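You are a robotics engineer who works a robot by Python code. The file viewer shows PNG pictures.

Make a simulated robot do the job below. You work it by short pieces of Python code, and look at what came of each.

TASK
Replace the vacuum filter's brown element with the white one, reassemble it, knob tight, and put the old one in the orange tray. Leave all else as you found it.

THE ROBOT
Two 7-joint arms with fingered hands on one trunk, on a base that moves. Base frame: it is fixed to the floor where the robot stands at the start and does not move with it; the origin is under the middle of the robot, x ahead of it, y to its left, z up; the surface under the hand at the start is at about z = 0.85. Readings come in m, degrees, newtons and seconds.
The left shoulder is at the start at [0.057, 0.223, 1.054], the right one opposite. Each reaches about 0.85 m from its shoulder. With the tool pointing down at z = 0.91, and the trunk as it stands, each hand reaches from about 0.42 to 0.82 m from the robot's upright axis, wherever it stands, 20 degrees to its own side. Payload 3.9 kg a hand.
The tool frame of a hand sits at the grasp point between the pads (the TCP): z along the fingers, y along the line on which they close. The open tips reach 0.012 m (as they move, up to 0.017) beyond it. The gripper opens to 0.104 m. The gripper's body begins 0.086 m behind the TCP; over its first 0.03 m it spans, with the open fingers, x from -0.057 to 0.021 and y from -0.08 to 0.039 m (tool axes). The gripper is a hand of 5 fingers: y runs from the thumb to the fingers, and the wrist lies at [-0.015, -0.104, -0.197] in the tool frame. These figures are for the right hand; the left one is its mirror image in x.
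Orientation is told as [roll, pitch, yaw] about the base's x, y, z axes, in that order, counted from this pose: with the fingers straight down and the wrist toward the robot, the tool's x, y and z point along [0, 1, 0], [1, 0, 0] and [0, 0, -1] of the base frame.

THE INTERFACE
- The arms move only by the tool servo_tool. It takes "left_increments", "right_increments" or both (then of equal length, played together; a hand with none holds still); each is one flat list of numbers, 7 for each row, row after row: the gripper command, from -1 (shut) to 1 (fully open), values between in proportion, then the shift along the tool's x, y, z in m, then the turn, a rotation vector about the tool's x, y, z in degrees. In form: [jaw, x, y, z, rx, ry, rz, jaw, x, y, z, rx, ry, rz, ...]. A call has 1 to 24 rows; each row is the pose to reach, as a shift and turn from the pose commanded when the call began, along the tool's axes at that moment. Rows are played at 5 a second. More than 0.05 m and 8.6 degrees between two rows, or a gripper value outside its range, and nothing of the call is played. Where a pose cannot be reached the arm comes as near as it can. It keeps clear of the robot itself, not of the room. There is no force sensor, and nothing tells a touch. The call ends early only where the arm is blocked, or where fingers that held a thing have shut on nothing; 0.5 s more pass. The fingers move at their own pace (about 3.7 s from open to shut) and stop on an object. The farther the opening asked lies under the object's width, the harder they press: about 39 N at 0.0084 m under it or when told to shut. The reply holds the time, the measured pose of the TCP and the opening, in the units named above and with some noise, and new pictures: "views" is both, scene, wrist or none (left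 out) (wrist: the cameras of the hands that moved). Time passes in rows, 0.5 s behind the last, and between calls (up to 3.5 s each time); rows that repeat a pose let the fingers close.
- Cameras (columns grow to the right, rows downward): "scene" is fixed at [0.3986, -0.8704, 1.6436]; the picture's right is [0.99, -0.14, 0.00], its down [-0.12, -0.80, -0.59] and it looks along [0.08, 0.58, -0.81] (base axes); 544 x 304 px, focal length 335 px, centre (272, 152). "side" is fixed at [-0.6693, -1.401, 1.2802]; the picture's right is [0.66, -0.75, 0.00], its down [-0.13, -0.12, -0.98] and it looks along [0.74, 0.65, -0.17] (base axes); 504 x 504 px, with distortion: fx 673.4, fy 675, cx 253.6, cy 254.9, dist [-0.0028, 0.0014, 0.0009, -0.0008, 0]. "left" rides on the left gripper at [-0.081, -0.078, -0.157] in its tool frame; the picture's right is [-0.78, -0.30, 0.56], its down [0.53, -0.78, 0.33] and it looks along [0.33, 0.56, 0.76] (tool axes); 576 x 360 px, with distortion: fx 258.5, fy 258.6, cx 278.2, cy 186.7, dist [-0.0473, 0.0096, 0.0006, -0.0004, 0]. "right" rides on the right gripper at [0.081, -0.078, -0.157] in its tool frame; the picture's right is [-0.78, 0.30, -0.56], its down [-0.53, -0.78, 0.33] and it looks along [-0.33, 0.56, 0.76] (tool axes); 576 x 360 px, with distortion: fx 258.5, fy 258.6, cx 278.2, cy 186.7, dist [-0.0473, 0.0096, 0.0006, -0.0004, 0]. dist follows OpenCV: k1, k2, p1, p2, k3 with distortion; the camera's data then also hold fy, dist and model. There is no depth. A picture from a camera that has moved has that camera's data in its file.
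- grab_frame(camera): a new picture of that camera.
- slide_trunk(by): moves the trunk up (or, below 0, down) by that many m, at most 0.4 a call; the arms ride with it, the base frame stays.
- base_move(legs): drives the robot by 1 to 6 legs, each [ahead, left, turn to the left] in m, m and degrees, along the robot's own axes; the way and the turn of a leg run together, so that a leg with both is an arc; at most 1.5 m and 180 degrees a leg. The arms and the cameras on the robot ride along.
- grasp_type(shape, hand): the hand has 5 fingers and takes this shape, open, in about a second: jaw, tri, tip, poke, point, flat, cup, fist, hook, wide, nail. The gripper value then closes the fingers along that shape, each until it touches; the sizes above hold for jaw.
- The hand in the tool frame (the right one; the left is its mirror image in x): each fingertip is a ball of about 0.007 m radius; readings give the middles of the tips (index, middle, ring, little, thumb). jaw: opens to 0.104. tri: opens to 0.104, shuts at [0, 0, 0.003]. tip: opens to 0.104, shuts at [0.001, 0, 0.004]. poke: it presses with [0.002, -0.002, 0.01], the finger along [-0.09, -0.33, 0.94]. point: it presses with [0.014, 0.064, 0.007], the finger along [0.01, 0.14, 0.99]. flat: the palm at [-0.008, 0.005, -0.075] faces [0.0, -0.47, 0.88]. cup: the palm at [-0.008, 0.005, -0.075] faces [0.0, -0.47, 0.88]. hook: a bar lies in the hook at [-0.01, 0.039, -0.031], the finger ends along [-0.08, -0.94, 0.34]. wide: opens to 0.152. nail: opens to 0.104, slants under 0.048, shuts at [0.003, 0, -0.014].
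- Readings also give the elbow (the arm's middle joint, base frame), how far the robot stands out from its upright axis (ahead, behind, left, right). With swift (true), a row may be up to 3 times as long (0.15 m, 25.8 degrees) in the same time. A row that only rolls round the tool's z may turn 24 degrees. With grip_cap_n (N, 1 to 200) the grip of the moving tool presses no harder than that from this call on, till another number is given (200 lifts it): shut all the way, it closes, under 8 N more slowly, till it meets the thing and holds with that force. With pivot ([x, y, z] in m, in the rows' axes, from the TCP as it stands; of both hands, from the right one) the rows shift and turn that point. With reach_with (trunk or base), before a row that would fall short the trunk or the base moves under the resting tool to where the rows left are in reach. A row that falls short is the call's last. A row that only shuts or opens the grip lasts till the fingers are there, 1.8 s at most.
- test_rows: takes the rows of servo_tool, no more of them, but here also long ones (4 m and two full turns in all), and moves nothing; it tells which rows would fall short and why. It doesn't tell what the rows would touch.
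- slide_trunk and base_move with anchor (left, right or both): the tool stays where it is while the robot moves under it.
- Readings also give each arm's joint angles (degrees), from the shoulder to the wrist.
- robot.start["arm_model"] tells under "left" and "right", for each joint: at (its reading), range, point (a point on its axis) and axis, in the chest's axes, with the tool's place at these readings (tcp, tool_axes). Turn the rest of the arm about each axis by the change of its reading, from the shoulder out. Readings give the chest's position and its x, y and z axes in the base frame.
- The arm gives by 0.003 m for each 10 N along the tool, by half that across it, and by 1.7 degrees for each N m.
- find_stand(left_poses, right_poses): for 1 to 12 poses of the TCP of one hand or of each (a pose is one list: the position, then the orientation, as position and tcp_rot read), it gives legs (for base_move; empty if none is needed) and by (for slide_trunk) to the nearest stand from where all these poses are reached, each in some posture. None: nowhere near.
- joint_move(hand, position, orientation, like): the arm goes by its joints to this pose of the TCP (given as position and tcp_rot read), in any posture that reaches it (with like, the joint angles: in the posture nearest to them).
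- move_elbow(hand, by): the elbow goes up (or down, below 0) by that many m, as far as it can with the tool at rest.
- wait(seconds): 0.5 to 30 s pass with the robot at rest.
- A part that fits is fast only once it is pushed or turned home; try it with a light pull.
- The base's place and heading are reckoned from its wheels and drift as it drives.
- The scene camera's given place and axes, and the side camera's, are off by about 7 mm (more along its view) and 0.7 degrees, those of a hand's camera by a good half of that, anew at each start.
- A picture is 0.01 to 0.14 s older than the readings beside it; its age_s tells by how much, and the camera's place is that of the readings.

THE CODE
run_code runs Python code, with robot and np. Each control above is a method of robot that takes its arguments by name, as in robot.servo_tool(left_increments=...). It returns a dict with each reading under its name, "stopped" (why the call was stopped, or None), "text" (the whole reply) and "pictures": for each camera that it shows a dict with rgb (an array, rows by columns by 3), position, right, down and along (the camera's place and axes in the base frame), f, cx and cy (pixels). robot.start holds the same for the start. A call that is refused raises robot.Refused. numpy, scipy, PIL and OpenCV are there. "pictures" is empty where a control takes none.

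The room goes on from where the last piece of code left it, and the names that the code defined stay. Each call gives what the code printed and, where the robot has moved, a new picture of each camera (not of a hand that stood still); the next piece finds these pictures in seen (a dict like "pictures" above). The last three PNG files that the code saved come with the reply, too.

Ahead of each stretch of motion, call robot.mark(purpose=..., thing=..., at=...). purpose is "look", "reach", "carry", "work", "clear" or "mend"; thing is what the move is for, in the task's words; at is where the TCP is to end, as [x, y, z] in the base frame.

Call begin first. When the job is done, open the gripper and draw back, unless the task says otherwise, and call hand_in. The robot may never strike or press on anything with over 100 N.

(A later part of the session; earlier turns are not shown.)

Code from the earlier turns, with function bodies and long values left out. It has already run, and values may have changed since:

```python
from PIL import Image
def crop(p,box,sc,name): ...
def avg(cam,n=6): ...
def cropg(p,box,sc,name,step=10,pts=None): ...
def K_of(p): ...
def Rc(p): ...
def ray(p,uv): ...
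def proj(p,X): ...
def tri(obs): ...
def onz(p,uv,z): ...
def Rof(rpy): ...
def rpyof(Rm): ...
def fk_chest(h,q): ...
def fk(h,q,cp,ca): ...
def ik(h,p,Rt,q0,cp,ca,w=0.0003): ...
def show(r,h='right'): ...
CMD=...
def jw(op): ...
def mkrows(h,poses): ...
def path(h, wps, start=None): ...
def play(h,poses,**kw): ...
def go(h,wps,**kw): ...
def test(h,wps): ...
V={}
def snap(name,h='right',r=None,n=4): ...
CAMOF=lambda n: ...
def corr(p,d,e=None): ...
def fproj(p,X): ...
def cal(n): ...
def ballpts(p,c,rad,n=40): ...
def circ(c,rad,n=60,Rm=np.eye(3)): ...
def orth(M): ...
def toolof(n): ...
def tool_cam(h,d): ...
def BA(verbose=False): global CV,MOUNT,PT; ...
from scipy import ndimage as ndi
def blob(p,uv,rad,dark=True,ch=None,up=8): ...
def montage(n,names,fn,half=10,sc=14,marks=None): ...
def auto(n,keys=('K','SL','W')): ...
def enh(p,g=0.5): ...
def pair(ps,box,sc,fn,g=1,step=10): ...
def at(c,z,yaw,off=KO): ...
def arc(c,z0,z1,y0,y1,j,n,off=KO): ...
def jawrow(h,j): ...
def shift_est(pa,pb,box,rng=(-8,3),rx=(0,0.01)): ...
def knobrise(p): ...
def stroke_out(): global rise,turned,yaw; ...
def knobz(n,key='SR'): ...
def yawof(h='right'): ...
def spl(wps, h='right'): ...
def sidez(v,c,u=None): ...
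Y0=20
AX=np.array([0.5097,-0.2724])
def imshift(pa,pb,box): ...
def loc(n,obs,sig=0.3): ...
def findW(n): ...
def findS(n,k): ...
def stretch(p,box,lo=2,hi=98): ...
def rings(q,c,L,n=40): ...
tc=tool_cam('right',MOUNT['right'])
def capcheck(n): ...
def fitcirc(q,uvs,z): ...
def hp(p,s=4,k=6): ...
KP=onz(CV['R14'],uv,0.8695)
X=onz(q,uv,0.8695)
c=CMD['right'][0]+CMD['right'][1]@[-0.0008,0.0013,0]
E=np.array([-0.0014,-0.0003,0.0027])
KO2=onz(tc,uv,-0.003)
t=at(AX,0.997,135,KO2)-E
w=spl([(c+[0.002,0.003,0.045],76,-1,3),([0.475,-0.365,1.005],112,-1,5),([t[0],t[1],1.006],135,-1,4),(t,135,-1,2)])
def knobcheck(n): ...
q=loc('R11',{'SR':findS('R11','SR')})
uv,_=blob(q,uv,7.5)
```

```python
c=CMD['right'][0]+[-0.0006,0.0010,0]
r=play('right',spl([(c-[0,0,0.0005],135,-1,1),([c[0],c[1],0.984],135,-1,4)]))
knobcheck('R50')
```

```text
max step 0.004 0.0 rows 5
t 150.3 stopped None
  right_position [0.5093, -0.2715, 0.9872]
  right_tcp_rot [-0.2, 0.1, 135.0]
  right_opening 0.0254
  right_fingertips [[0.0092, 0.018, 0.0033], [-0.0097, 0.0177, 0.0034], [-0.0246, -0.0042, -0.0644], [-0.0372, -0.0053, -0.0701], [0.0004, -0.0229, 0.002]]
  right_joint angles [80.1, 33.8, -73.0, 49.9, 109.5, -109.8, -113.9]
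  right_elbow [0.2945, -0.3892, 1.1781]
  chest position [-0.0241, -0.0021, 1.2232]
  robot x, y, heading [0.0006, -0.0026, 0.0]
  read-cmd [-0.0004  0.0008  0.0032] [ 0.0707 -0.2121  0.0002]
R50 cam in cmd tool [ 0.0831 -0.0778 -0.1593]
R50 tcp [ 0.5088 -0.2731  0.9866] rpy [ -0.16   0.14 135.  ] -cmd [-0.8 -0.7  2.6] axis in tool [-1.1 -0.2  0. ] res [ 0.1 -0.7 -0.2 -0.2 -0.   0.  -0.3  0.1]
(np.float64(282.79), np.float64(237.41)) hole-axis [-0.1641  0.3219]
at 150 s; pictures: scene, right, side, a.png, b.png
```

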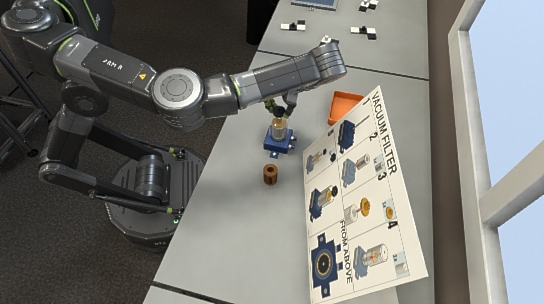

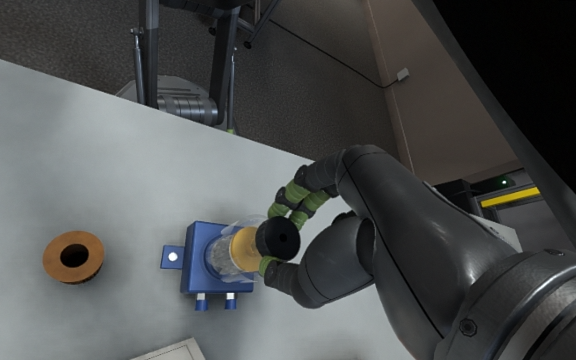

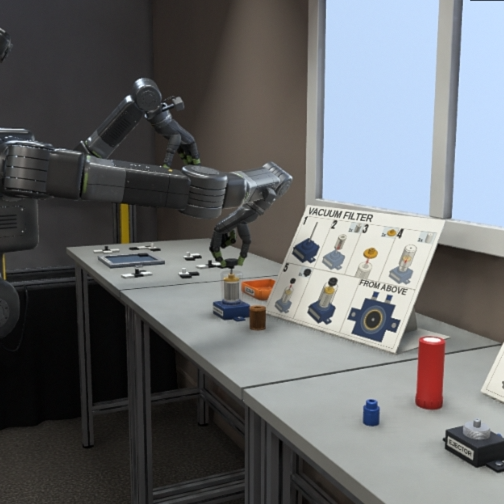

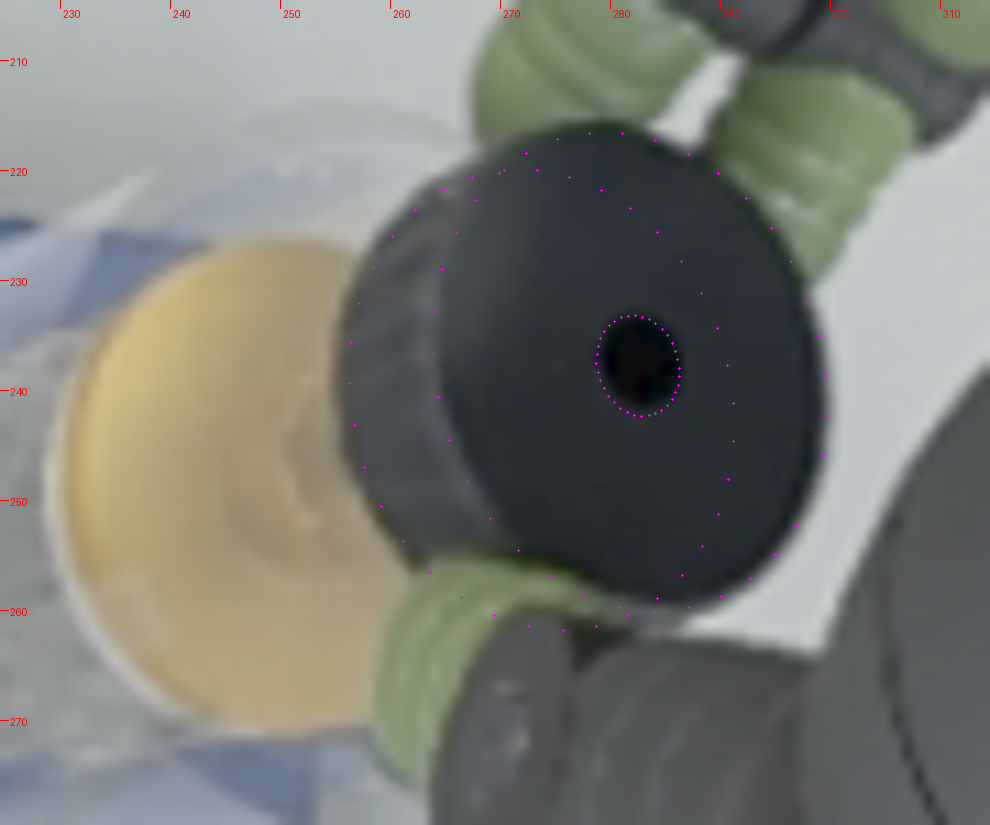

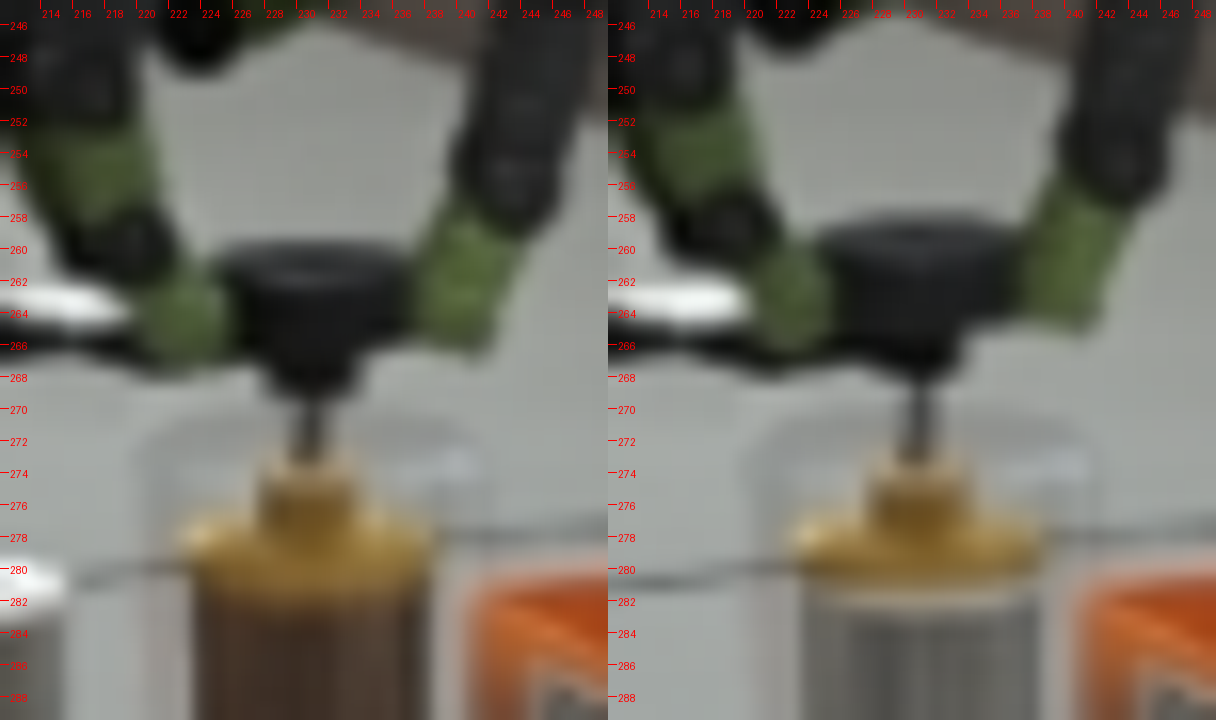

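```python
robot.mark(purpose='work',thing='knob',at=[*AX,0.977])
AXc=AX+[0.0007,0.0001];KO=np.array([-0.0006,0.001,0])
c=CMD['right'][0].copy()
r=play('right',spl([([c[0],c[1],0.9758],135,-1,3)]))
V['si51']=avg('side',12);print('rise at start',knobrise(V['si51']));snap('R51')
r=play('right',arc(AXc,0.9758,0.9753,135,-45,-1,12,KO))
snap('R52');V['si52']=avg('side',12)
pair([V['si5'],V['si51'],V['si52']],(214,252,248,285),14,'b.png')
pair([V['R51'],V['R52']],(225,195,315,290),7,'a.png',0.5)
```

```text
max step 0.003 0.0 rows 3
t 151.2 stopped None
  right_position [0.5089, -0.2712, 0.979]
  right_tcp_rot [-0.2, 0.2, 134.9]
  right_opening 0.0253
  right_fingertips [[0.0091, 0.0183, 0.0048], [-0.0097, 0.0177, 0.0034], [-0.0246, -0.0042, -0.0644], [-0.0372, -0.0053, -0.0701], [0.0004, -0.0229, 0.002]]
  right_joint angles [79.4, 33.7, -73.0, 49.7, 109.2, -109.2, -114.3]
  right_elbow [0.293, -0.3872, 1.1743]
  chest position [-0.0242, -0.0019, 1.2233]
  robot x, y, heading [0.0006, -0.0026, 0.0]
  read-cmd [-0.0008  0.0011  0.0032] [-0.0002 -0.2828 -0.0997]
rise at start 0.0034828000000000003
R51 cam in cmd tool [ 0.0816 -0.0757 -0.1607]
t 154.0 stopped None
  right_position [0.5099, -0.2721, 0.9805]
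  right_tcp_rot [0.4, -0.2, -44.9]
  right_opening 0.0248
  right_fingertips [[0.008, 0.0194, 0.0041], [-0.0098, 0.0178, 0.005], [-0.0246, -0.0042, -0.0644], [-0.0372, -0.0053, -0.0701], [0.0014, -0.0211, 0.0013]]
  right_joint angles [73.5, 47.2, -76.0, 106.2, 42.0, -100.3, 97.3]
  right_elbow [0.2416, -0.4504, 1.1614]
  chest position [-0.0247, -0.0012, 1.2235]
  robot x, y, heading [0.0005, -0.0026, 0.0]
  read-cmd [-0.0002 -0.0009  0.0052] [ 0.1418 -0.4241  0.1007]
R52 cam in cmd tool [ 0.0792 -0.0781 -0.1602]
at 154 s; pictures: scene, right, side, b.png, a.png
```

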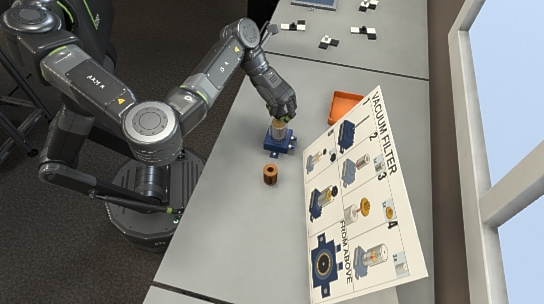

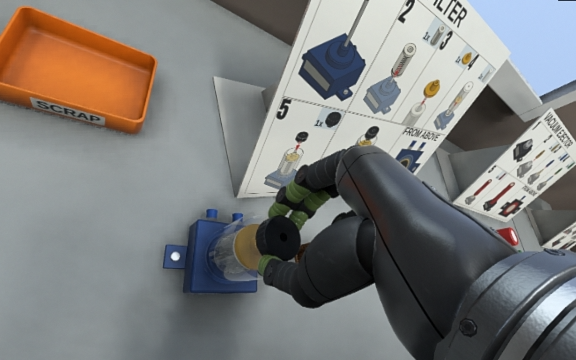

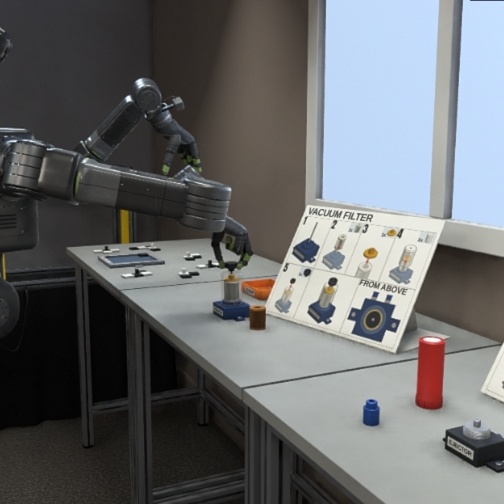

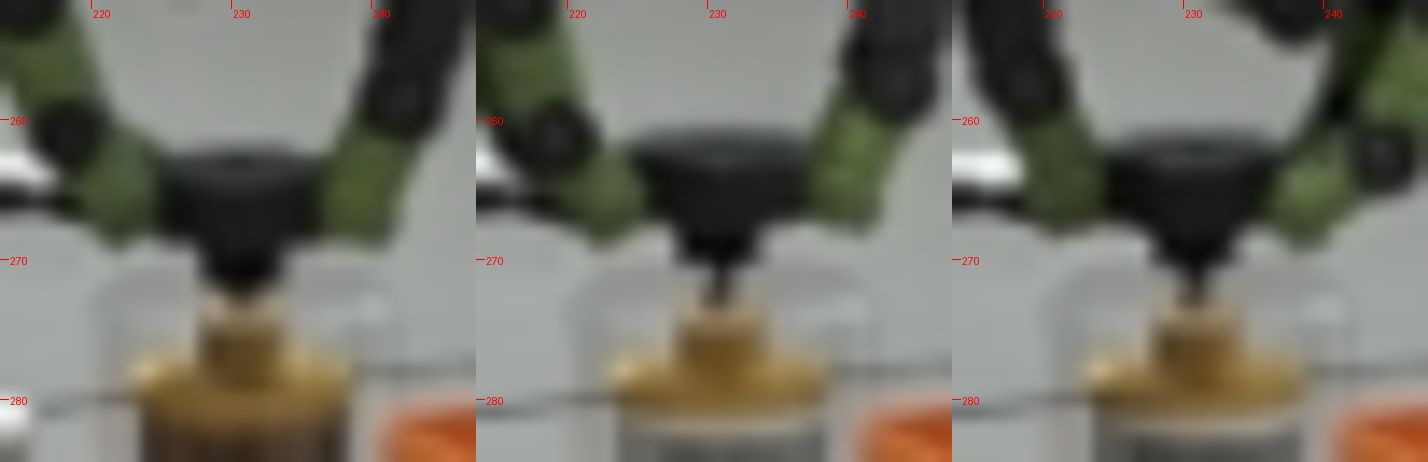

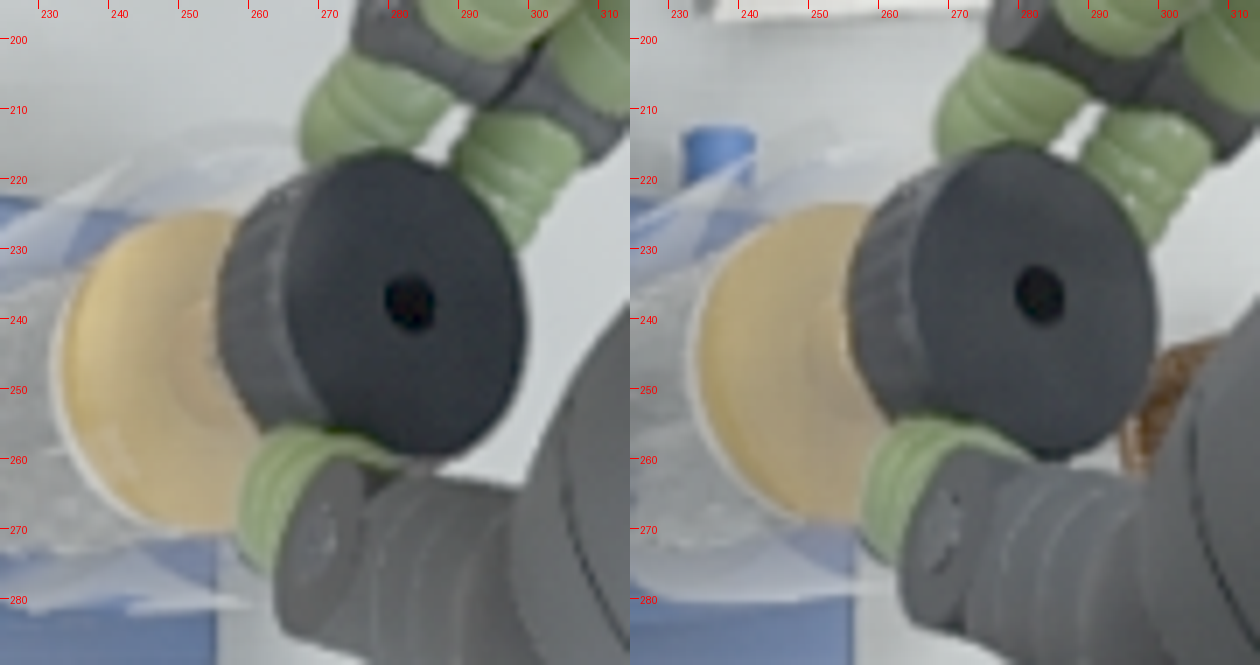

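```python
tin=180;print(knobrise(V['si52']))
def yawlag(r): return r['right_tcp_rot'][2]-yawof()
def regrip(z):
    return jawrow('right',jw(0.044))+arc(AXc,CMD['right'][0][2],z,yawof(),135,jw(0.044),9,KO)+[(at(AXc,z,135,KO),Rof([0,0,135]),-1)]
def stroke_in():
    global tin
    z=0.9742+max(0,0.004-tin/360*0.001)
    r=play('right',regrip(z)+arc(AXc,z-0.001,z-0.0018,135,-45,-1,11,KO))
    tin+=180;p=avg('side',8);V['silast2']=p
    print('turned',tin,'rise',knobrise(p),'lag',yawlag(r));return r
for i in range(3):
    r=stroke_in()
    if r['stopped'] or abs(yawlag(r))>0.6: break
snap('R53')
pair([V['si5'],V['si52'],V['silast2']],(214,252,248,285),14,'b.png')
pair([V['R52'],V['R53']],(225,195,315,290),7,'a.png',0.5)
```

```text
0.0031864
t 161.0 stopped None
  right_position [0.5093, -0.2697, 0.9788]
  right_tcp_rot [0.2, -0.1, -45.0]
  right_opening 0.0244
  right_fingertips [[0.0096, 0.0204, 0.0037], [-0.0093, 0.0202, 0.0032], [-0.0251, -0.0038, -0.0658], [-0.0372, -0.0053, -0.0701], [0.0008, -0.0199, 0.0028]]
  right_joint angles [78.3, 47.6, -82.4, 106.1, 45.0, -98.2, 100.1]
  right_elbow [0.2443, -0.4546, 1.1758]
  chest position [-0.0243, -0.0009, 1.2239]
  robot x, y, heading [0.0006, -0.0026, 0.0]
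  read-cmd [-0.0008  0.0015  0.0029] [ 0.0707 -0.2121  0.0002]
turned 360 rise 0.0028405999999999995 lag 7.105427357601002e-15
t 167.9 stopped None
  right_position [0.5096, -0.2698, 0.9787]
  right_tcp_rot [0.5, -0.2, -45.1]
  right_opening 0.0237
  right_fingertips [[0.0106, 0.0189, 0.0035], [-0.0093, 0.0202, 0.0032], [-0.0247, -0.0051, -0.0666], [-0.0376, -0.0064, -0.07], [0.0002, -0.0201, 0.004]]
  right_joint angles [79.5, 47.8, -83.9, 106.4, 45.3, -97.6, 101.0]
  right_elbow [0.2451, -0.4519, 1.1784]
  chest position [-0.0244, -0.0012, 1.223]
  robot x, y, heading [0.0006, -0.0026, 0.0]
  read-cmd [-0.0005  0.0014  0.0033] [ 0.2117 -0.4952 -0.0991]
turned 540 rise 0.0023466 lag -0.09999999999999432
t 175.1 stopped None
  right_position [0.5104, -0.2706, 0.9781]
  right_tcp_rot [0.4, -0.1, -45.0]
  right_opening 0.0253
  right_fingertips [[0.0089, 0.0189, 0.0038], [-0.0103, 0.0207, 0.0023], [-0.0251, -0.0047, -0.0656], [-0.0376, -0.0064, -0.07], [-0.0006, -0.0206, 0.0017]]
  right_joint angles [85.0, 47.9, -91.2, 106.0, 48.6, -94.3, 103.4]
  right_elbow [0.2491, -0.4509, 1.2003]
  chest position [-0.0251, -0.0008, 1.2231]
  robot x, y, heading [0.0006, -0.0026, 0.0]
  read-cmd [0.0003 0.0006 0.0032] [ 0.2121 -0.3536  0.0003]
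turned 720 rise 0.0016056 lag 7.105427357601002e-15
R53 cam in cmd tool [ 0.0792 -0.0786 -0.1613]
at 175 s; pictures: scene, side, b.png, a.png
```

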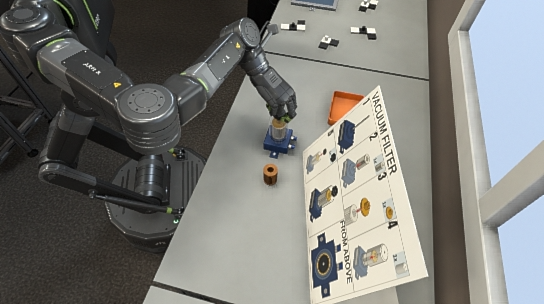

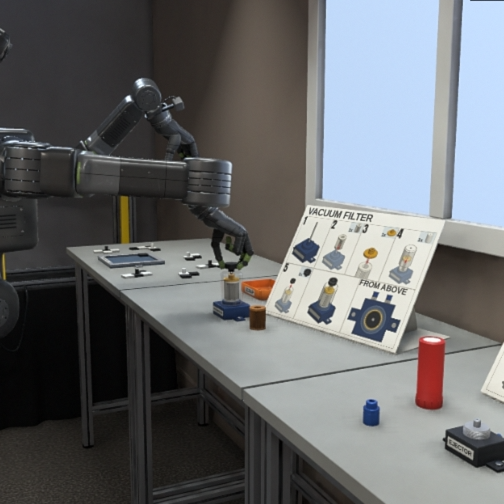

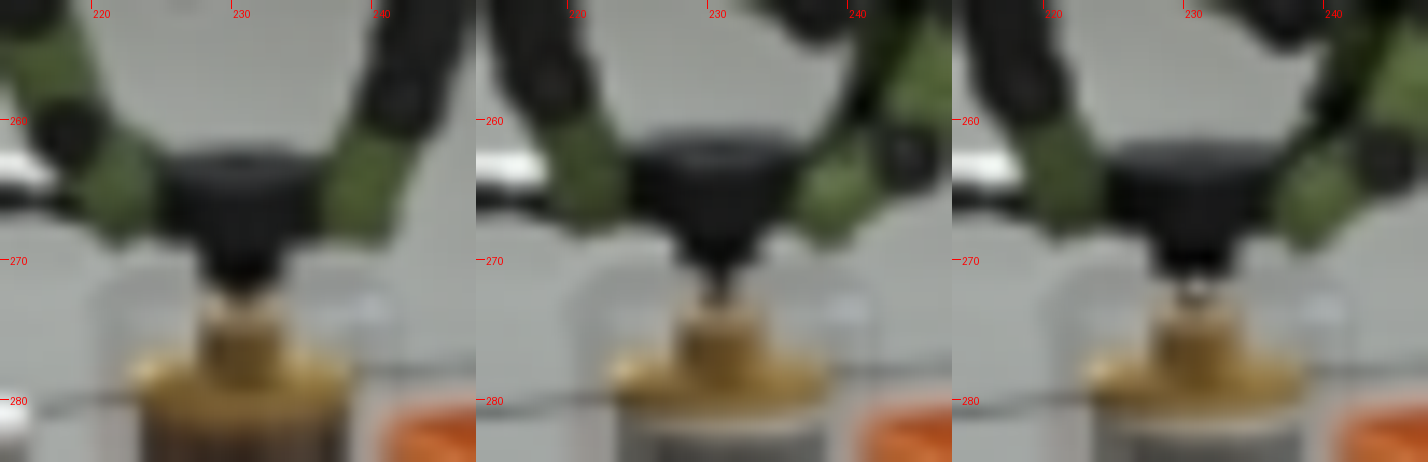

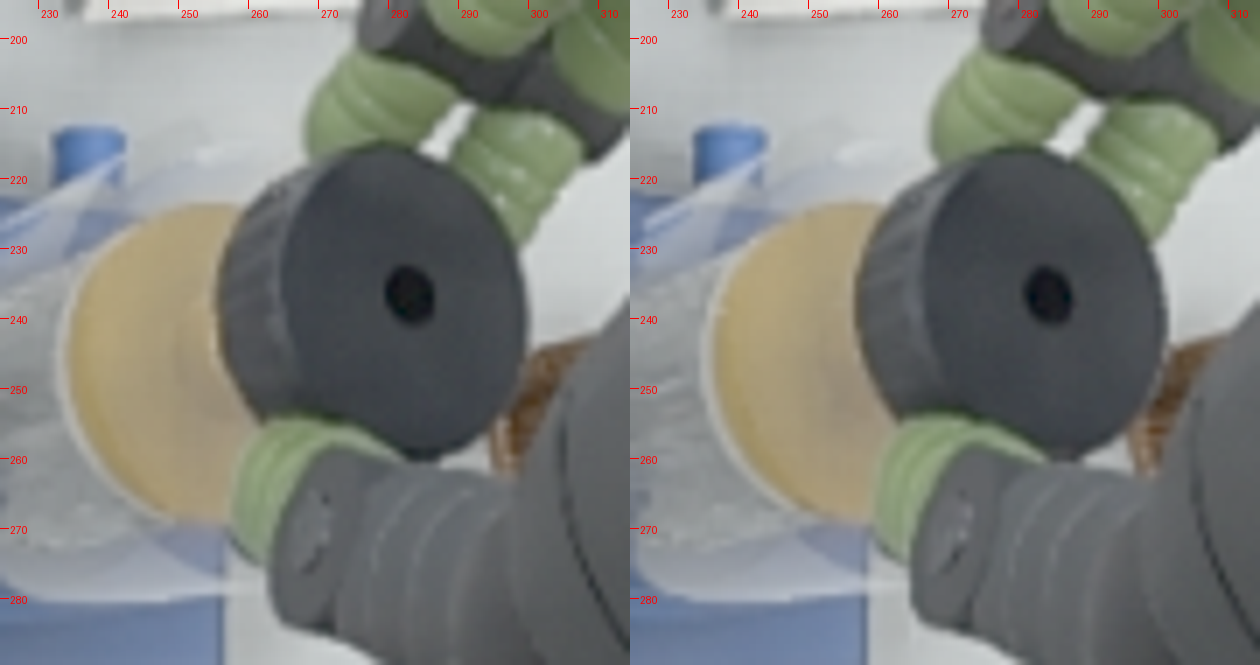

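```python
for i in range(3):
    r=stroke_in()
    if r['stopped'] or abs(yawlag(r))>0.45: break
snap('R54')
pair([V['si2'],V['si5'],V['silast2']],(214,252,248,285),14,'b.png')
pair([V['R53'],V['R54']],(225,195,315,290),7,'a.png',0.5)
```

```text
t 182.3 stopped None
  right_position [0.5097, -0.2711, 0.9778]
  right_tcp_rot [0.3, -0.3, -45.1]
  right_opening 0.0257
  right_fingertips [[0.0099, 0.0186, 0.0032], [-0.0092, 0.0205, 0.0028], [-0.0261, -0.0049, -0.0649], [-0.0372, -0.0045, -0.0701], [-0.0006, -0.0193, 0.0019]]
  right_joint angles [87.5, 47.8, -94.6, 106.3, 49.6, -93.2, 104.9]
  right_elbow [0.2478, -0.4542, 1.2069]
  chest position [-0.023, -0.0022, 1.2237]
  robot x, y, heading [0.0005, -0.0026, 0.0]
  read-cmd [-0.0004  0.0001  0.0034] [-0.0004 -0.4243 -0.0992]
turned 900 rise 0.0013092 lag -0.09999999999999432
t 189.6 stopped None
  right_position [0.5101, -0.2698, 0.9761]
  right_tcp_rot [0.4, 0.1, -45.0]
  right_opening 0.024
  right_fingertips [[0.0094, 0.0189, 0.004], [-0.0083, 0.0198, 0.004], [-0.0254, -0.0056, -0.0663], [-0.0372, -0.0045, -0.0701], [-0.0011, -0.0211, 0.0028]]
  right_joint angles [89.2, 47.7, -96.4, 106.1, 50.9, -92.2, 105.2]
  right_elbow [0.247, -0.4524, 1.2133]
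  chest position [-0.0247, -0.0025, 1.2218]
  robot x, y, heading [0.0006, -0.0026, 0.0]
  read-cmd [-0.      0.0014  0.0022] [ 0.3536 -0.2121 -0.0003]
turned 1080 rise 0.0009634 lag 7.105427357601002e-15
t 196.7 stopped None
  right_position [0.5103, -0.2714, 0.9757]
  right_tcp_rot [0.2, -0.1, -44.8]
  right_opening 0.0245
  right_fingertips [[0.0094, 0.0189, 0.004], [-0.01, 0.0187, 0.0039], [-0.0251, -0.0047, -0.0646], [-0.0372, -0.0045, -0.0701], [-0.0005, -0.0208, 0.0018]]
  right_joint angles [92.1, 47.5, -100.5, 106.1, 52.1, -90.3, 106.5]
  right_elbow [0.2514, -0.4529, 1.2233]
  chest position [-0.024, -0.0008, 1.2237]
  robot x, y, heading [0.0006, -0.0026, 0.0]
  read-cmd [ 0.0002 -0.0002  0.0023] [ 0.0711 -0.212   0.2002]
turned 1260 rise 0.0003706 lag 0.20000000000000995
R54 cam in cmd tool [ 0.0796 -0.0785 -0.1607]
at 197 s; pictures: scene, side, b.png, a.png
```

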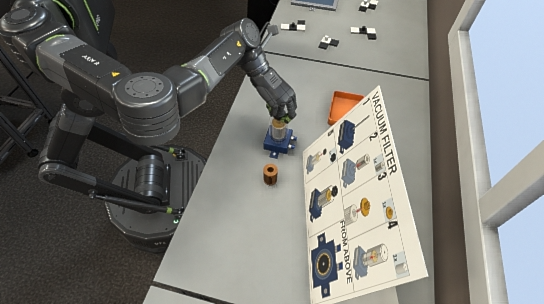

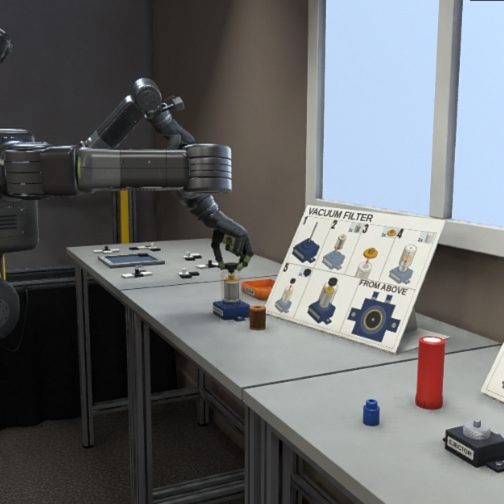

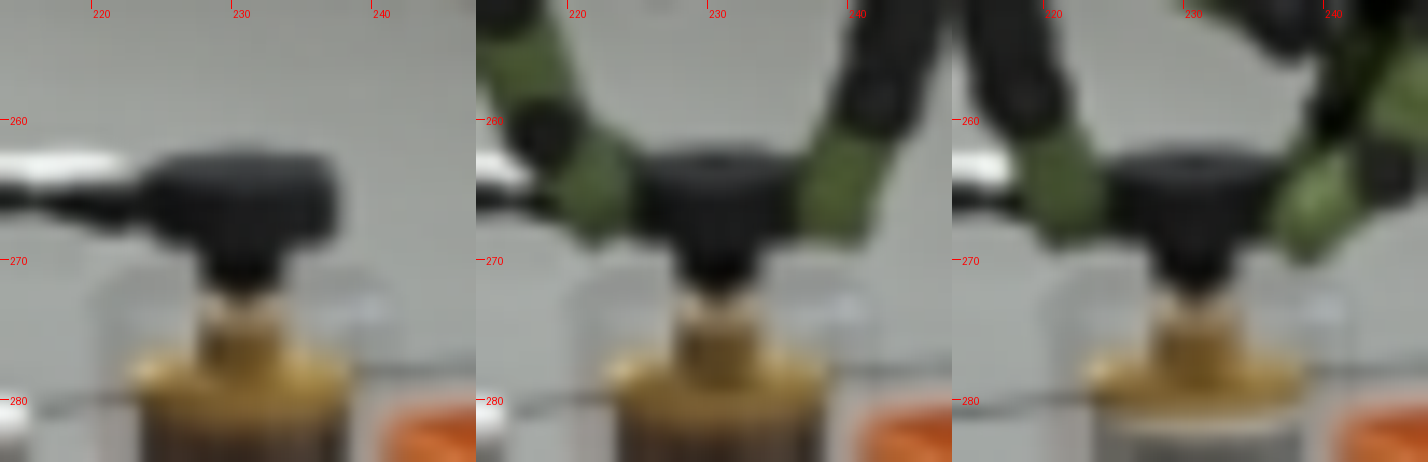

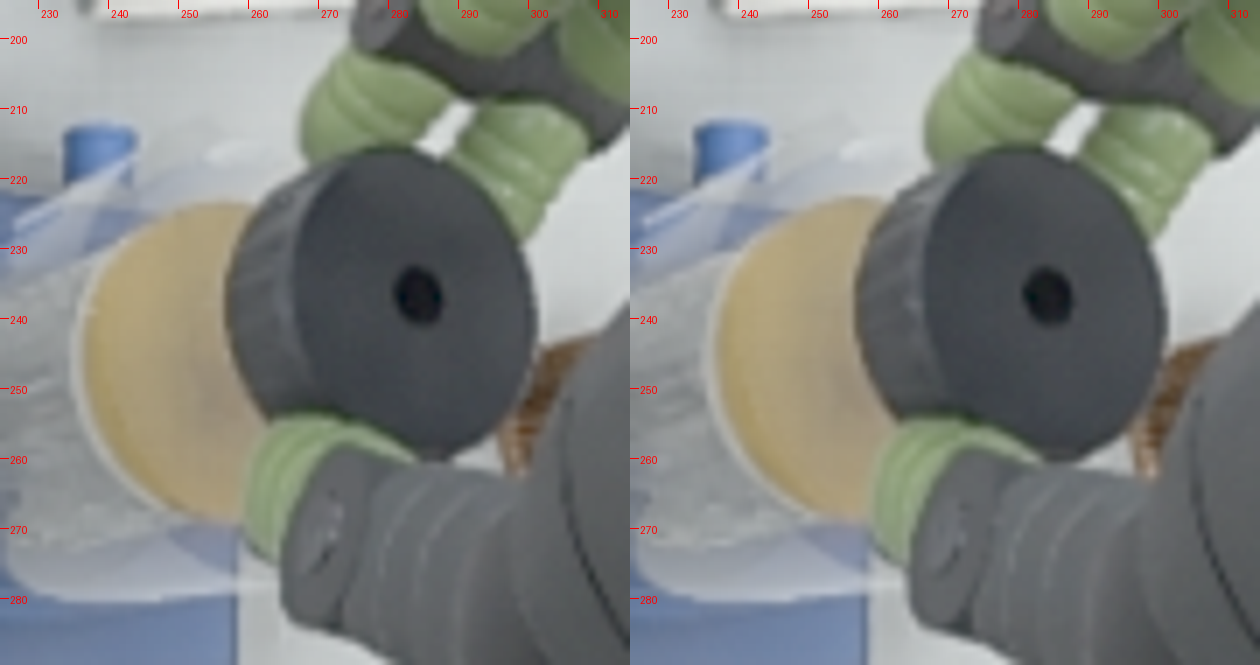

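```python
z=0.9742
r=play('right',regrip(z)+arc(AXc,z-0.0005,z-0.001,135,25,-1,8,KO),grip_cap_n=35)
tin+=110;print('turned',tin,'lag',yawlag(r));snap('R55')
ims=[V['R55']]
while not r['stopped'] and yawlag(r)<0.8 and yawof()>-44:
    y=yawof()
    r=play('right',arc(AXc,z-0.001,z-0.001,y,y-35,-1,4,KO));tin+=35
    print('turned',tin,'lag',yawlag(r));ims.append(snap('R56'))
V['si56']=avg('side',12);print(knobrise(V['si56']),knobrise(V['si2']))
pair([V['si2'],V['si5'],V['si56']],(214,252,248,285),14,'b.png')
pair(ims,(240,195,315,290),6.5,'a.png',0.5)
```

```text
t 203.1 stopped None
  right_position [0.5084, -0.2702, 0.976]
  right_tcp_rot [0.1, -0.4, 24.8]
  right_opening 0.0216
  right_fingertips [[0.0073, 0.0193, 0.0038], [-0.0073, 0.0206, 0.0044], [-0.0251, -0.0047, -0.0646], [-0.0371, -0.0067, -0.0698], [-0.0026, -0.0204, 0.0024]]
  right_joint angles [99.3, 62.4, -109.9, 104.2, 76.1, -41.7, 24.1]
  right_elbow [0.1787, -0.5035, 1.2431]
  chest position [-0.0242, -0.0024, 1.2236]
  robot x, y, heading [0.0006, -0.0026, 0.0]
  read-cmd [-0.0008  0.002   0.0028] [ 0.2591 -0.3207 -0.1997]
turned 1370 lag -0.1999999999999993
R55 cam in cmd tool [ 0.0823 -0.0793 -0.1592]
t 204.4 stopped None
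  right_position [0.5093, -0.2709, 0.9769]
  right_tcp_rot [0.1, -0.7, -10.1]
  right_opening 0.0215
  right_fingertips [[0.0078, 0.019, 0.0034], [-0.0115, 0.0186, 0.0028], [-0.0259, -0.003, -0.0648], [-0.0371, -0.0067, -0.0698], [0.0016, -0.0198, 0.0021]]
  right_joint angles [98.3, 57.3, -108.8, 111.0, 51.9, -63.4, 76.3]
  right_elbow [0.2022, -0.488, 1.2412]
  chest position [-0.0236, -0.0025, 1.2225]
  robot x, y, heading [0.0006, -0.0026, 0.0]
  read-cmd [-0.0002  0.0006  0.0037] [-0.0237 -0.7067 -0.0994]
turned 1405 lag -0.10000000000000142
R56 cam in cmd tool [ 0.0802 -0.08   -0.1597]
t 205.6 stopped None
  right_position [0.5101, -0.2691, 0.9753]
  right_tcp_rot [0.1, 0.0, -45.0]
  right_opening 0.0212
  right_fingertips [[0.0109, 0.0179, 0.0038], [-0.0112, 0.0196, 0.004], [-0.0259, -0.003, -0.0648], [-0.0371, -0.0067, -0.0698], [-0.0019, -0.0201, 0.0023]]
  right_joint angles [96.1, 46.4, -106.1, 105.9, 54.2, -88.0, 108.7]
  right_elbow [0.2547, -0.4492, 1.2445]
  chest position [-0.0234, -0.002, 1.2235]
  robot x, y, heading [0.0006, -0.0026, 0.0]
  read-cmd [-0.      0.0021  0.0021] [ 0.0707 -0.0707  0.    ]
turned 1440 lag 7.105427357601002e-15
R56 cam in cmd tool [ 0.081  -0.079  -0.1588]
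-0.00022219999999999998 -0.0004691999999999999
at 206 s; pictures: scene, right, side, b.png, a.png
```

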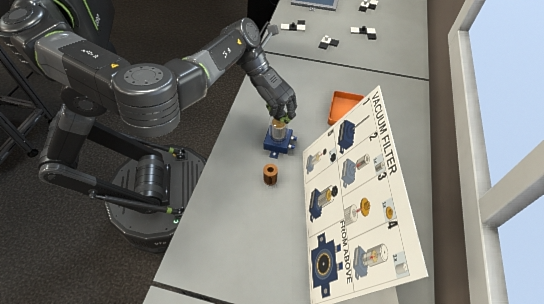

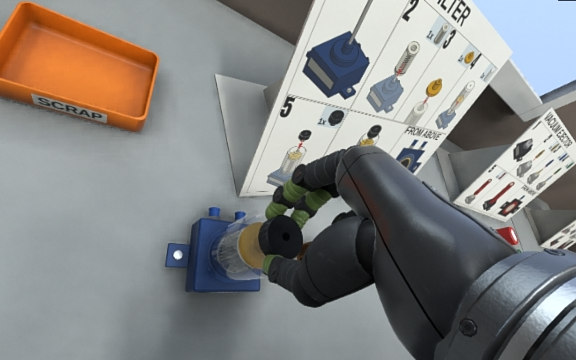

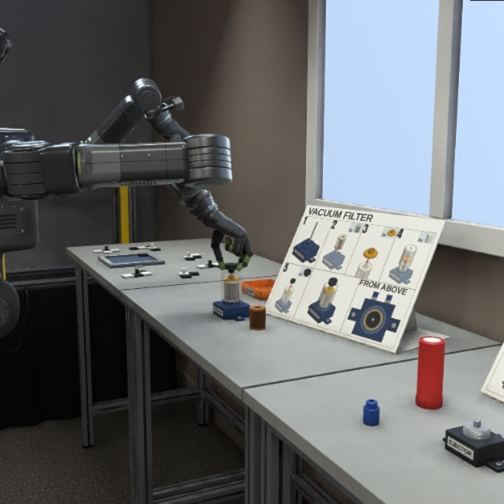

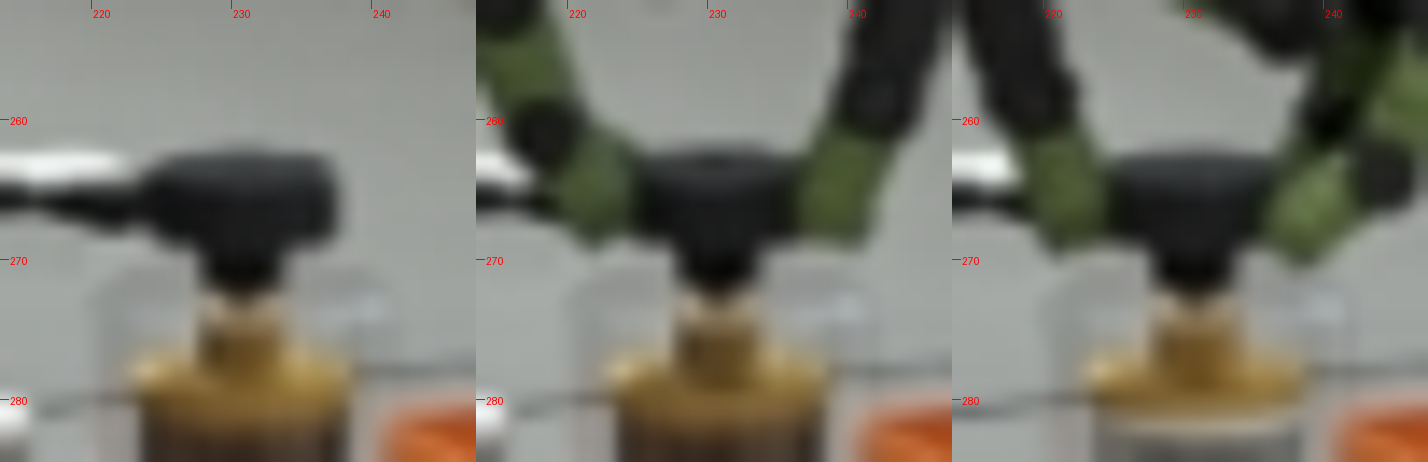

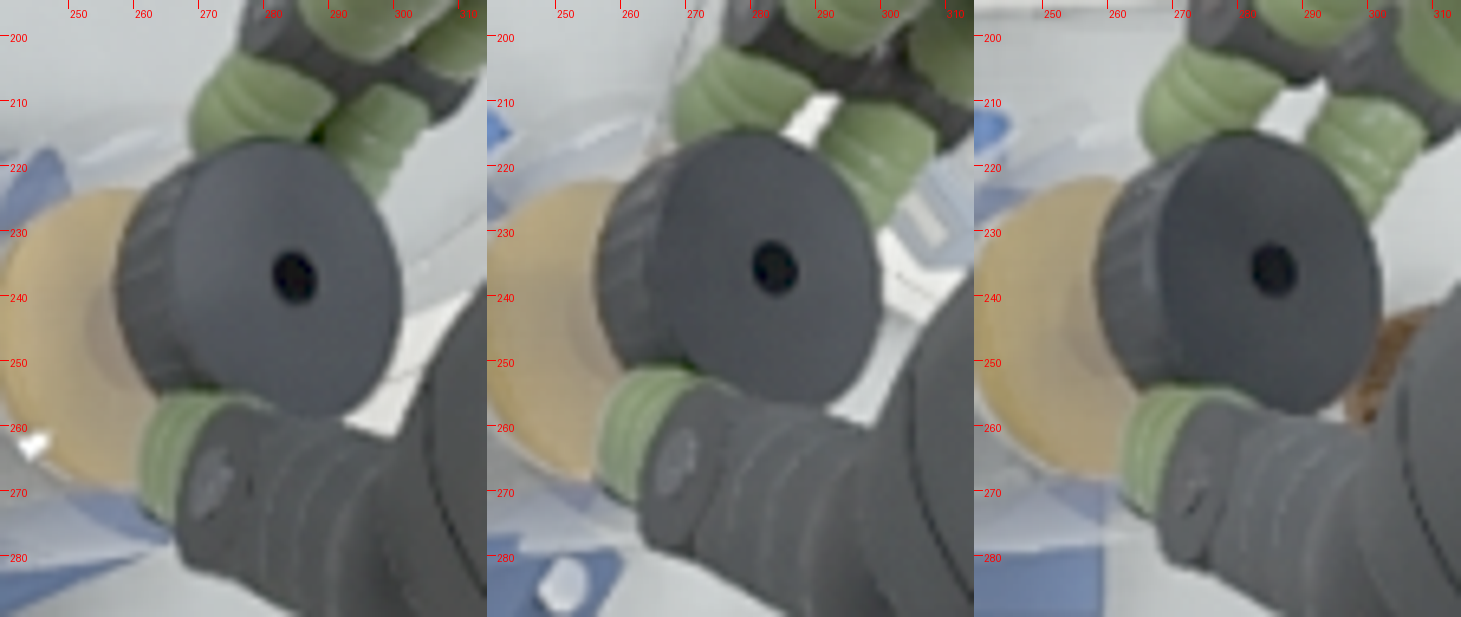

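```python
def unwrap(p,zt=None):
    uv,_=blob(p,(284,236.5),8);uv,_=blob(p,uv,7.5)
    zt=-(0.9789-p['r']['right_position'][2]+0.0005) if zt is None else zt
    C=onz(tc,uv,zt);th=np.radians(np.arange(-70,50,0.5));zs=np.linspace(-0.001,0.013,57)
    T,Z=np.meshgrid(th,zs);X=np.c_[C[0]+0.016*np.cos(T).ravel(),C[1]+0.016*np.sin(T).ravel(),zt+Z.ravel()]
    u=fproj(tc,X);g=p['rgb'].astype(float).mean(2)
    return ndi.map_coordinates(g,[u[:,1],u[:,0]],order=3).reshape(T.shape)
p57=snap('R57',n=24)
def strip(ps,fn):
    U=[]
    for p in ps:
        u=unwrap(p);u=u/ndi.gaussian_filter(u,(3,20))-1;U.append(np.clip(128+u*500,0,255));U.append(np.zeros((3,u.shape[1])))
        s=u[15:45,40:200].mean(0);th=np.arange(-70,50,0.5)[40:200];s=(s-s.mean())*np.hanning(len(s))
        Ns=np.arange(12,60);F=np.array([(s*np.exp(-1j*N*np.radians(th))).sum() for N in Ns]);k=np.argmax(abs(F))
        print('N',Ns[k],round(abs(F[k]),2),{N:(round(abs(F[N-12]),2),round(float(np.degrees(-np.angle(F[N-12]))/N),1)) for N in [24,30,32,36]})
    Image.fromarray(np.vstack(U).astype(np.uint8)).resize((240*4,60*len(ps)*2),Image.BICUBIC).save(fn)
strip([V['R4'],V['R5'],V['R51'],V['R52']]+ims+[p57],'a.png')
```

```text
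R57 cam in cmd tool [ 0.081  -0.079  -0.1588]
N 19 3.7 {24: (np.float64(2.35), -5.0), 30: (np.float64(0.96), 4.9), 32: (np.float64(0.48), 4.1), 36: (np.float64(0.52), -4.0)}
N 18 2.94 {24: (np.float64(1.69), -2.3), 30: (np.float64(0.52), -3.2), 32: (np.float64(0.41), -1.9), 36: (np.float64(0.79), -1.6)}
N 17 2.55 {24: (np.float64(1.58), 6.6), 30: (np.float64(0.99), 1.2), 32: (np.float64(0.73), 0.4), 36: (np.float64(0.11), 0.2)}
N 14 3.07 {24: (np.float64(1.97), 7.5), 30: (np.float64(1.3), 1.6), 32: (np.float64(1.05), 0.3), 36: (np.float64(0.44), -2.2)}
N 20 4.14 {24: (np.float64(2.57), -1.8), 30: (np.float64(0.54), 3.5), 32: (np.float64(0.81), 2.3), 36: (np.float64(0.94), 0.4)}
N 20 4.56 {24: (np.float64(3.5), 6.8), 30: (np.float64(0.78), 1.8), 32: (np.float64(0.66), 0.5), 36: (np.float64(0.79), -0.1)}
N 20 4.03 {24: (np.float64(2.59), -2.6), 30: (np.float64(0.58), 4.6), 32: (np.float64(0.65), 3.1), 36: (np.float64(0.3), -0.6)}
N 20 3.99 {24: (np.float64(2.54), -2.6), 30: (np.float64(0.58), 4.5), 32: (np.float64(0.62), 3.0), 36: (np.float64(0.32), -0.8)}
at 206 s; pictures: a.png
```

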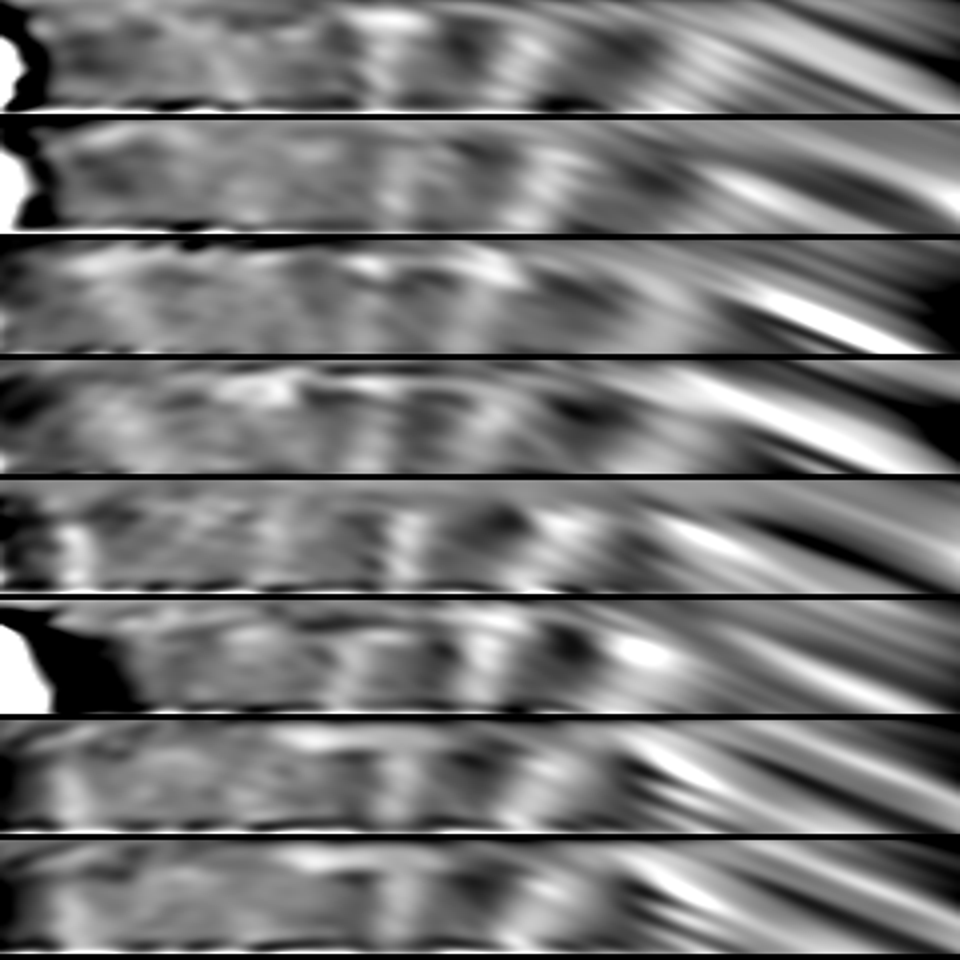

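```python
ims2=[p57]
for k in range(2):
    y=yawof()
    r=play('right',arc(AXc,z-0.001,z-0.001,y,y-10,-1,2,KO),grip_cap_n=200);tin+=10
    print('lag',yawlag(r));ims2.append(snap('R58',n=12))
V['si58']=avg('side',12);print(knobrise(V['si58']))
strip(ims2,'b.png')
pair(ims2,(240,195,315,290),6.5,'a.png',0.5)
```

```text
t 206.5 stopped None
  right_position [0.5089, -0.2697, 0.9756]
  right_tcp_rot [0.1, -0.2, -55.0]
  right_opening 0.022
  right_fingertips [[0.0089, 0.0193, 0.0041], [-0.0085, 0.0202, 0.0029], [-0.0252, -0.0036, -0.0663], [-0.0376, -0.0062, -0.0708], [-0.0008, -0.0196, 0.0023]]
  right_joint angles [95.0, 43.5, -104.6, 102.8, 56.7, -94.1, 116.4]
  right_elbow [0.2652, -0.4326, 1.2372]
  chest position [-0.0229, -0.0022, 1.2236]
  robot x, y, heading [0.0006, -0.0026, 0.0]
  read-cmd [-0.0014  0.0014  0.0024] [-0.1065 -0.1966  0.0002]
lag 7.105427357601002e-15
R58 cam in cmd tool [ 0.0809 -0.0784 -0.1595]
t 207.5 stopped None
  right_position [0.5081, -0.2706, 0.9753]
  right_tcp_rot [-0.1, 0.0, -65.0]
  right_opening 0.0193
  right_fingertips [[0.0158, 0.0154, 0.0034], [-0.0111, 0.0187, 0.0035], [-0.0252, -0.0036, -0.0663], [-0.0376, -0.0062, -0.0708], [0.0004, -0.0192, 0.0014]]
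  right_joint angles [94.5, 40.3, -104.4, 98.9, 60.3, -98.8, 124.0]
  right_elbow [0.2773, -0.4218, 1.237]
  chest position [-0.0249, -0.0018, 1.2265]
  robot x, y, heading [0.0006, -0.0026, 0.0]
  read-cmd [-0.0024  0.0005  0.0021] [-0.0423  0.0906  0.    ]
lag 0.0
R58 cam in cmd tool [ 0.0801 -0.0776 -0.1587]
-0.0005186
N 20 3.99 {24: (np.float64(2.54), -2.6), 30: (np.float64(0.58), 4.5), 32: (np.float64(0.62), 3.0), 36: (np.float64(0.32), -0.8)}
N 19 3.85 {24: (np.float64(2.49), 1.0), 30: (np.float64(0.63), -3.4), 32: (np.float64(0.53), -4.8), 36: (np.float64(0.69), 3.4)}
N 19 3.66 {24: (np.float64(2.25), 0.7), 30: (np.float64(0.68), -4.6), 32: (np.float64(0.73), -5.5), 36: (np.float64(0.83), 3.3)}
at 208 s; pictures: scene, right, side, b.png, a.png
```

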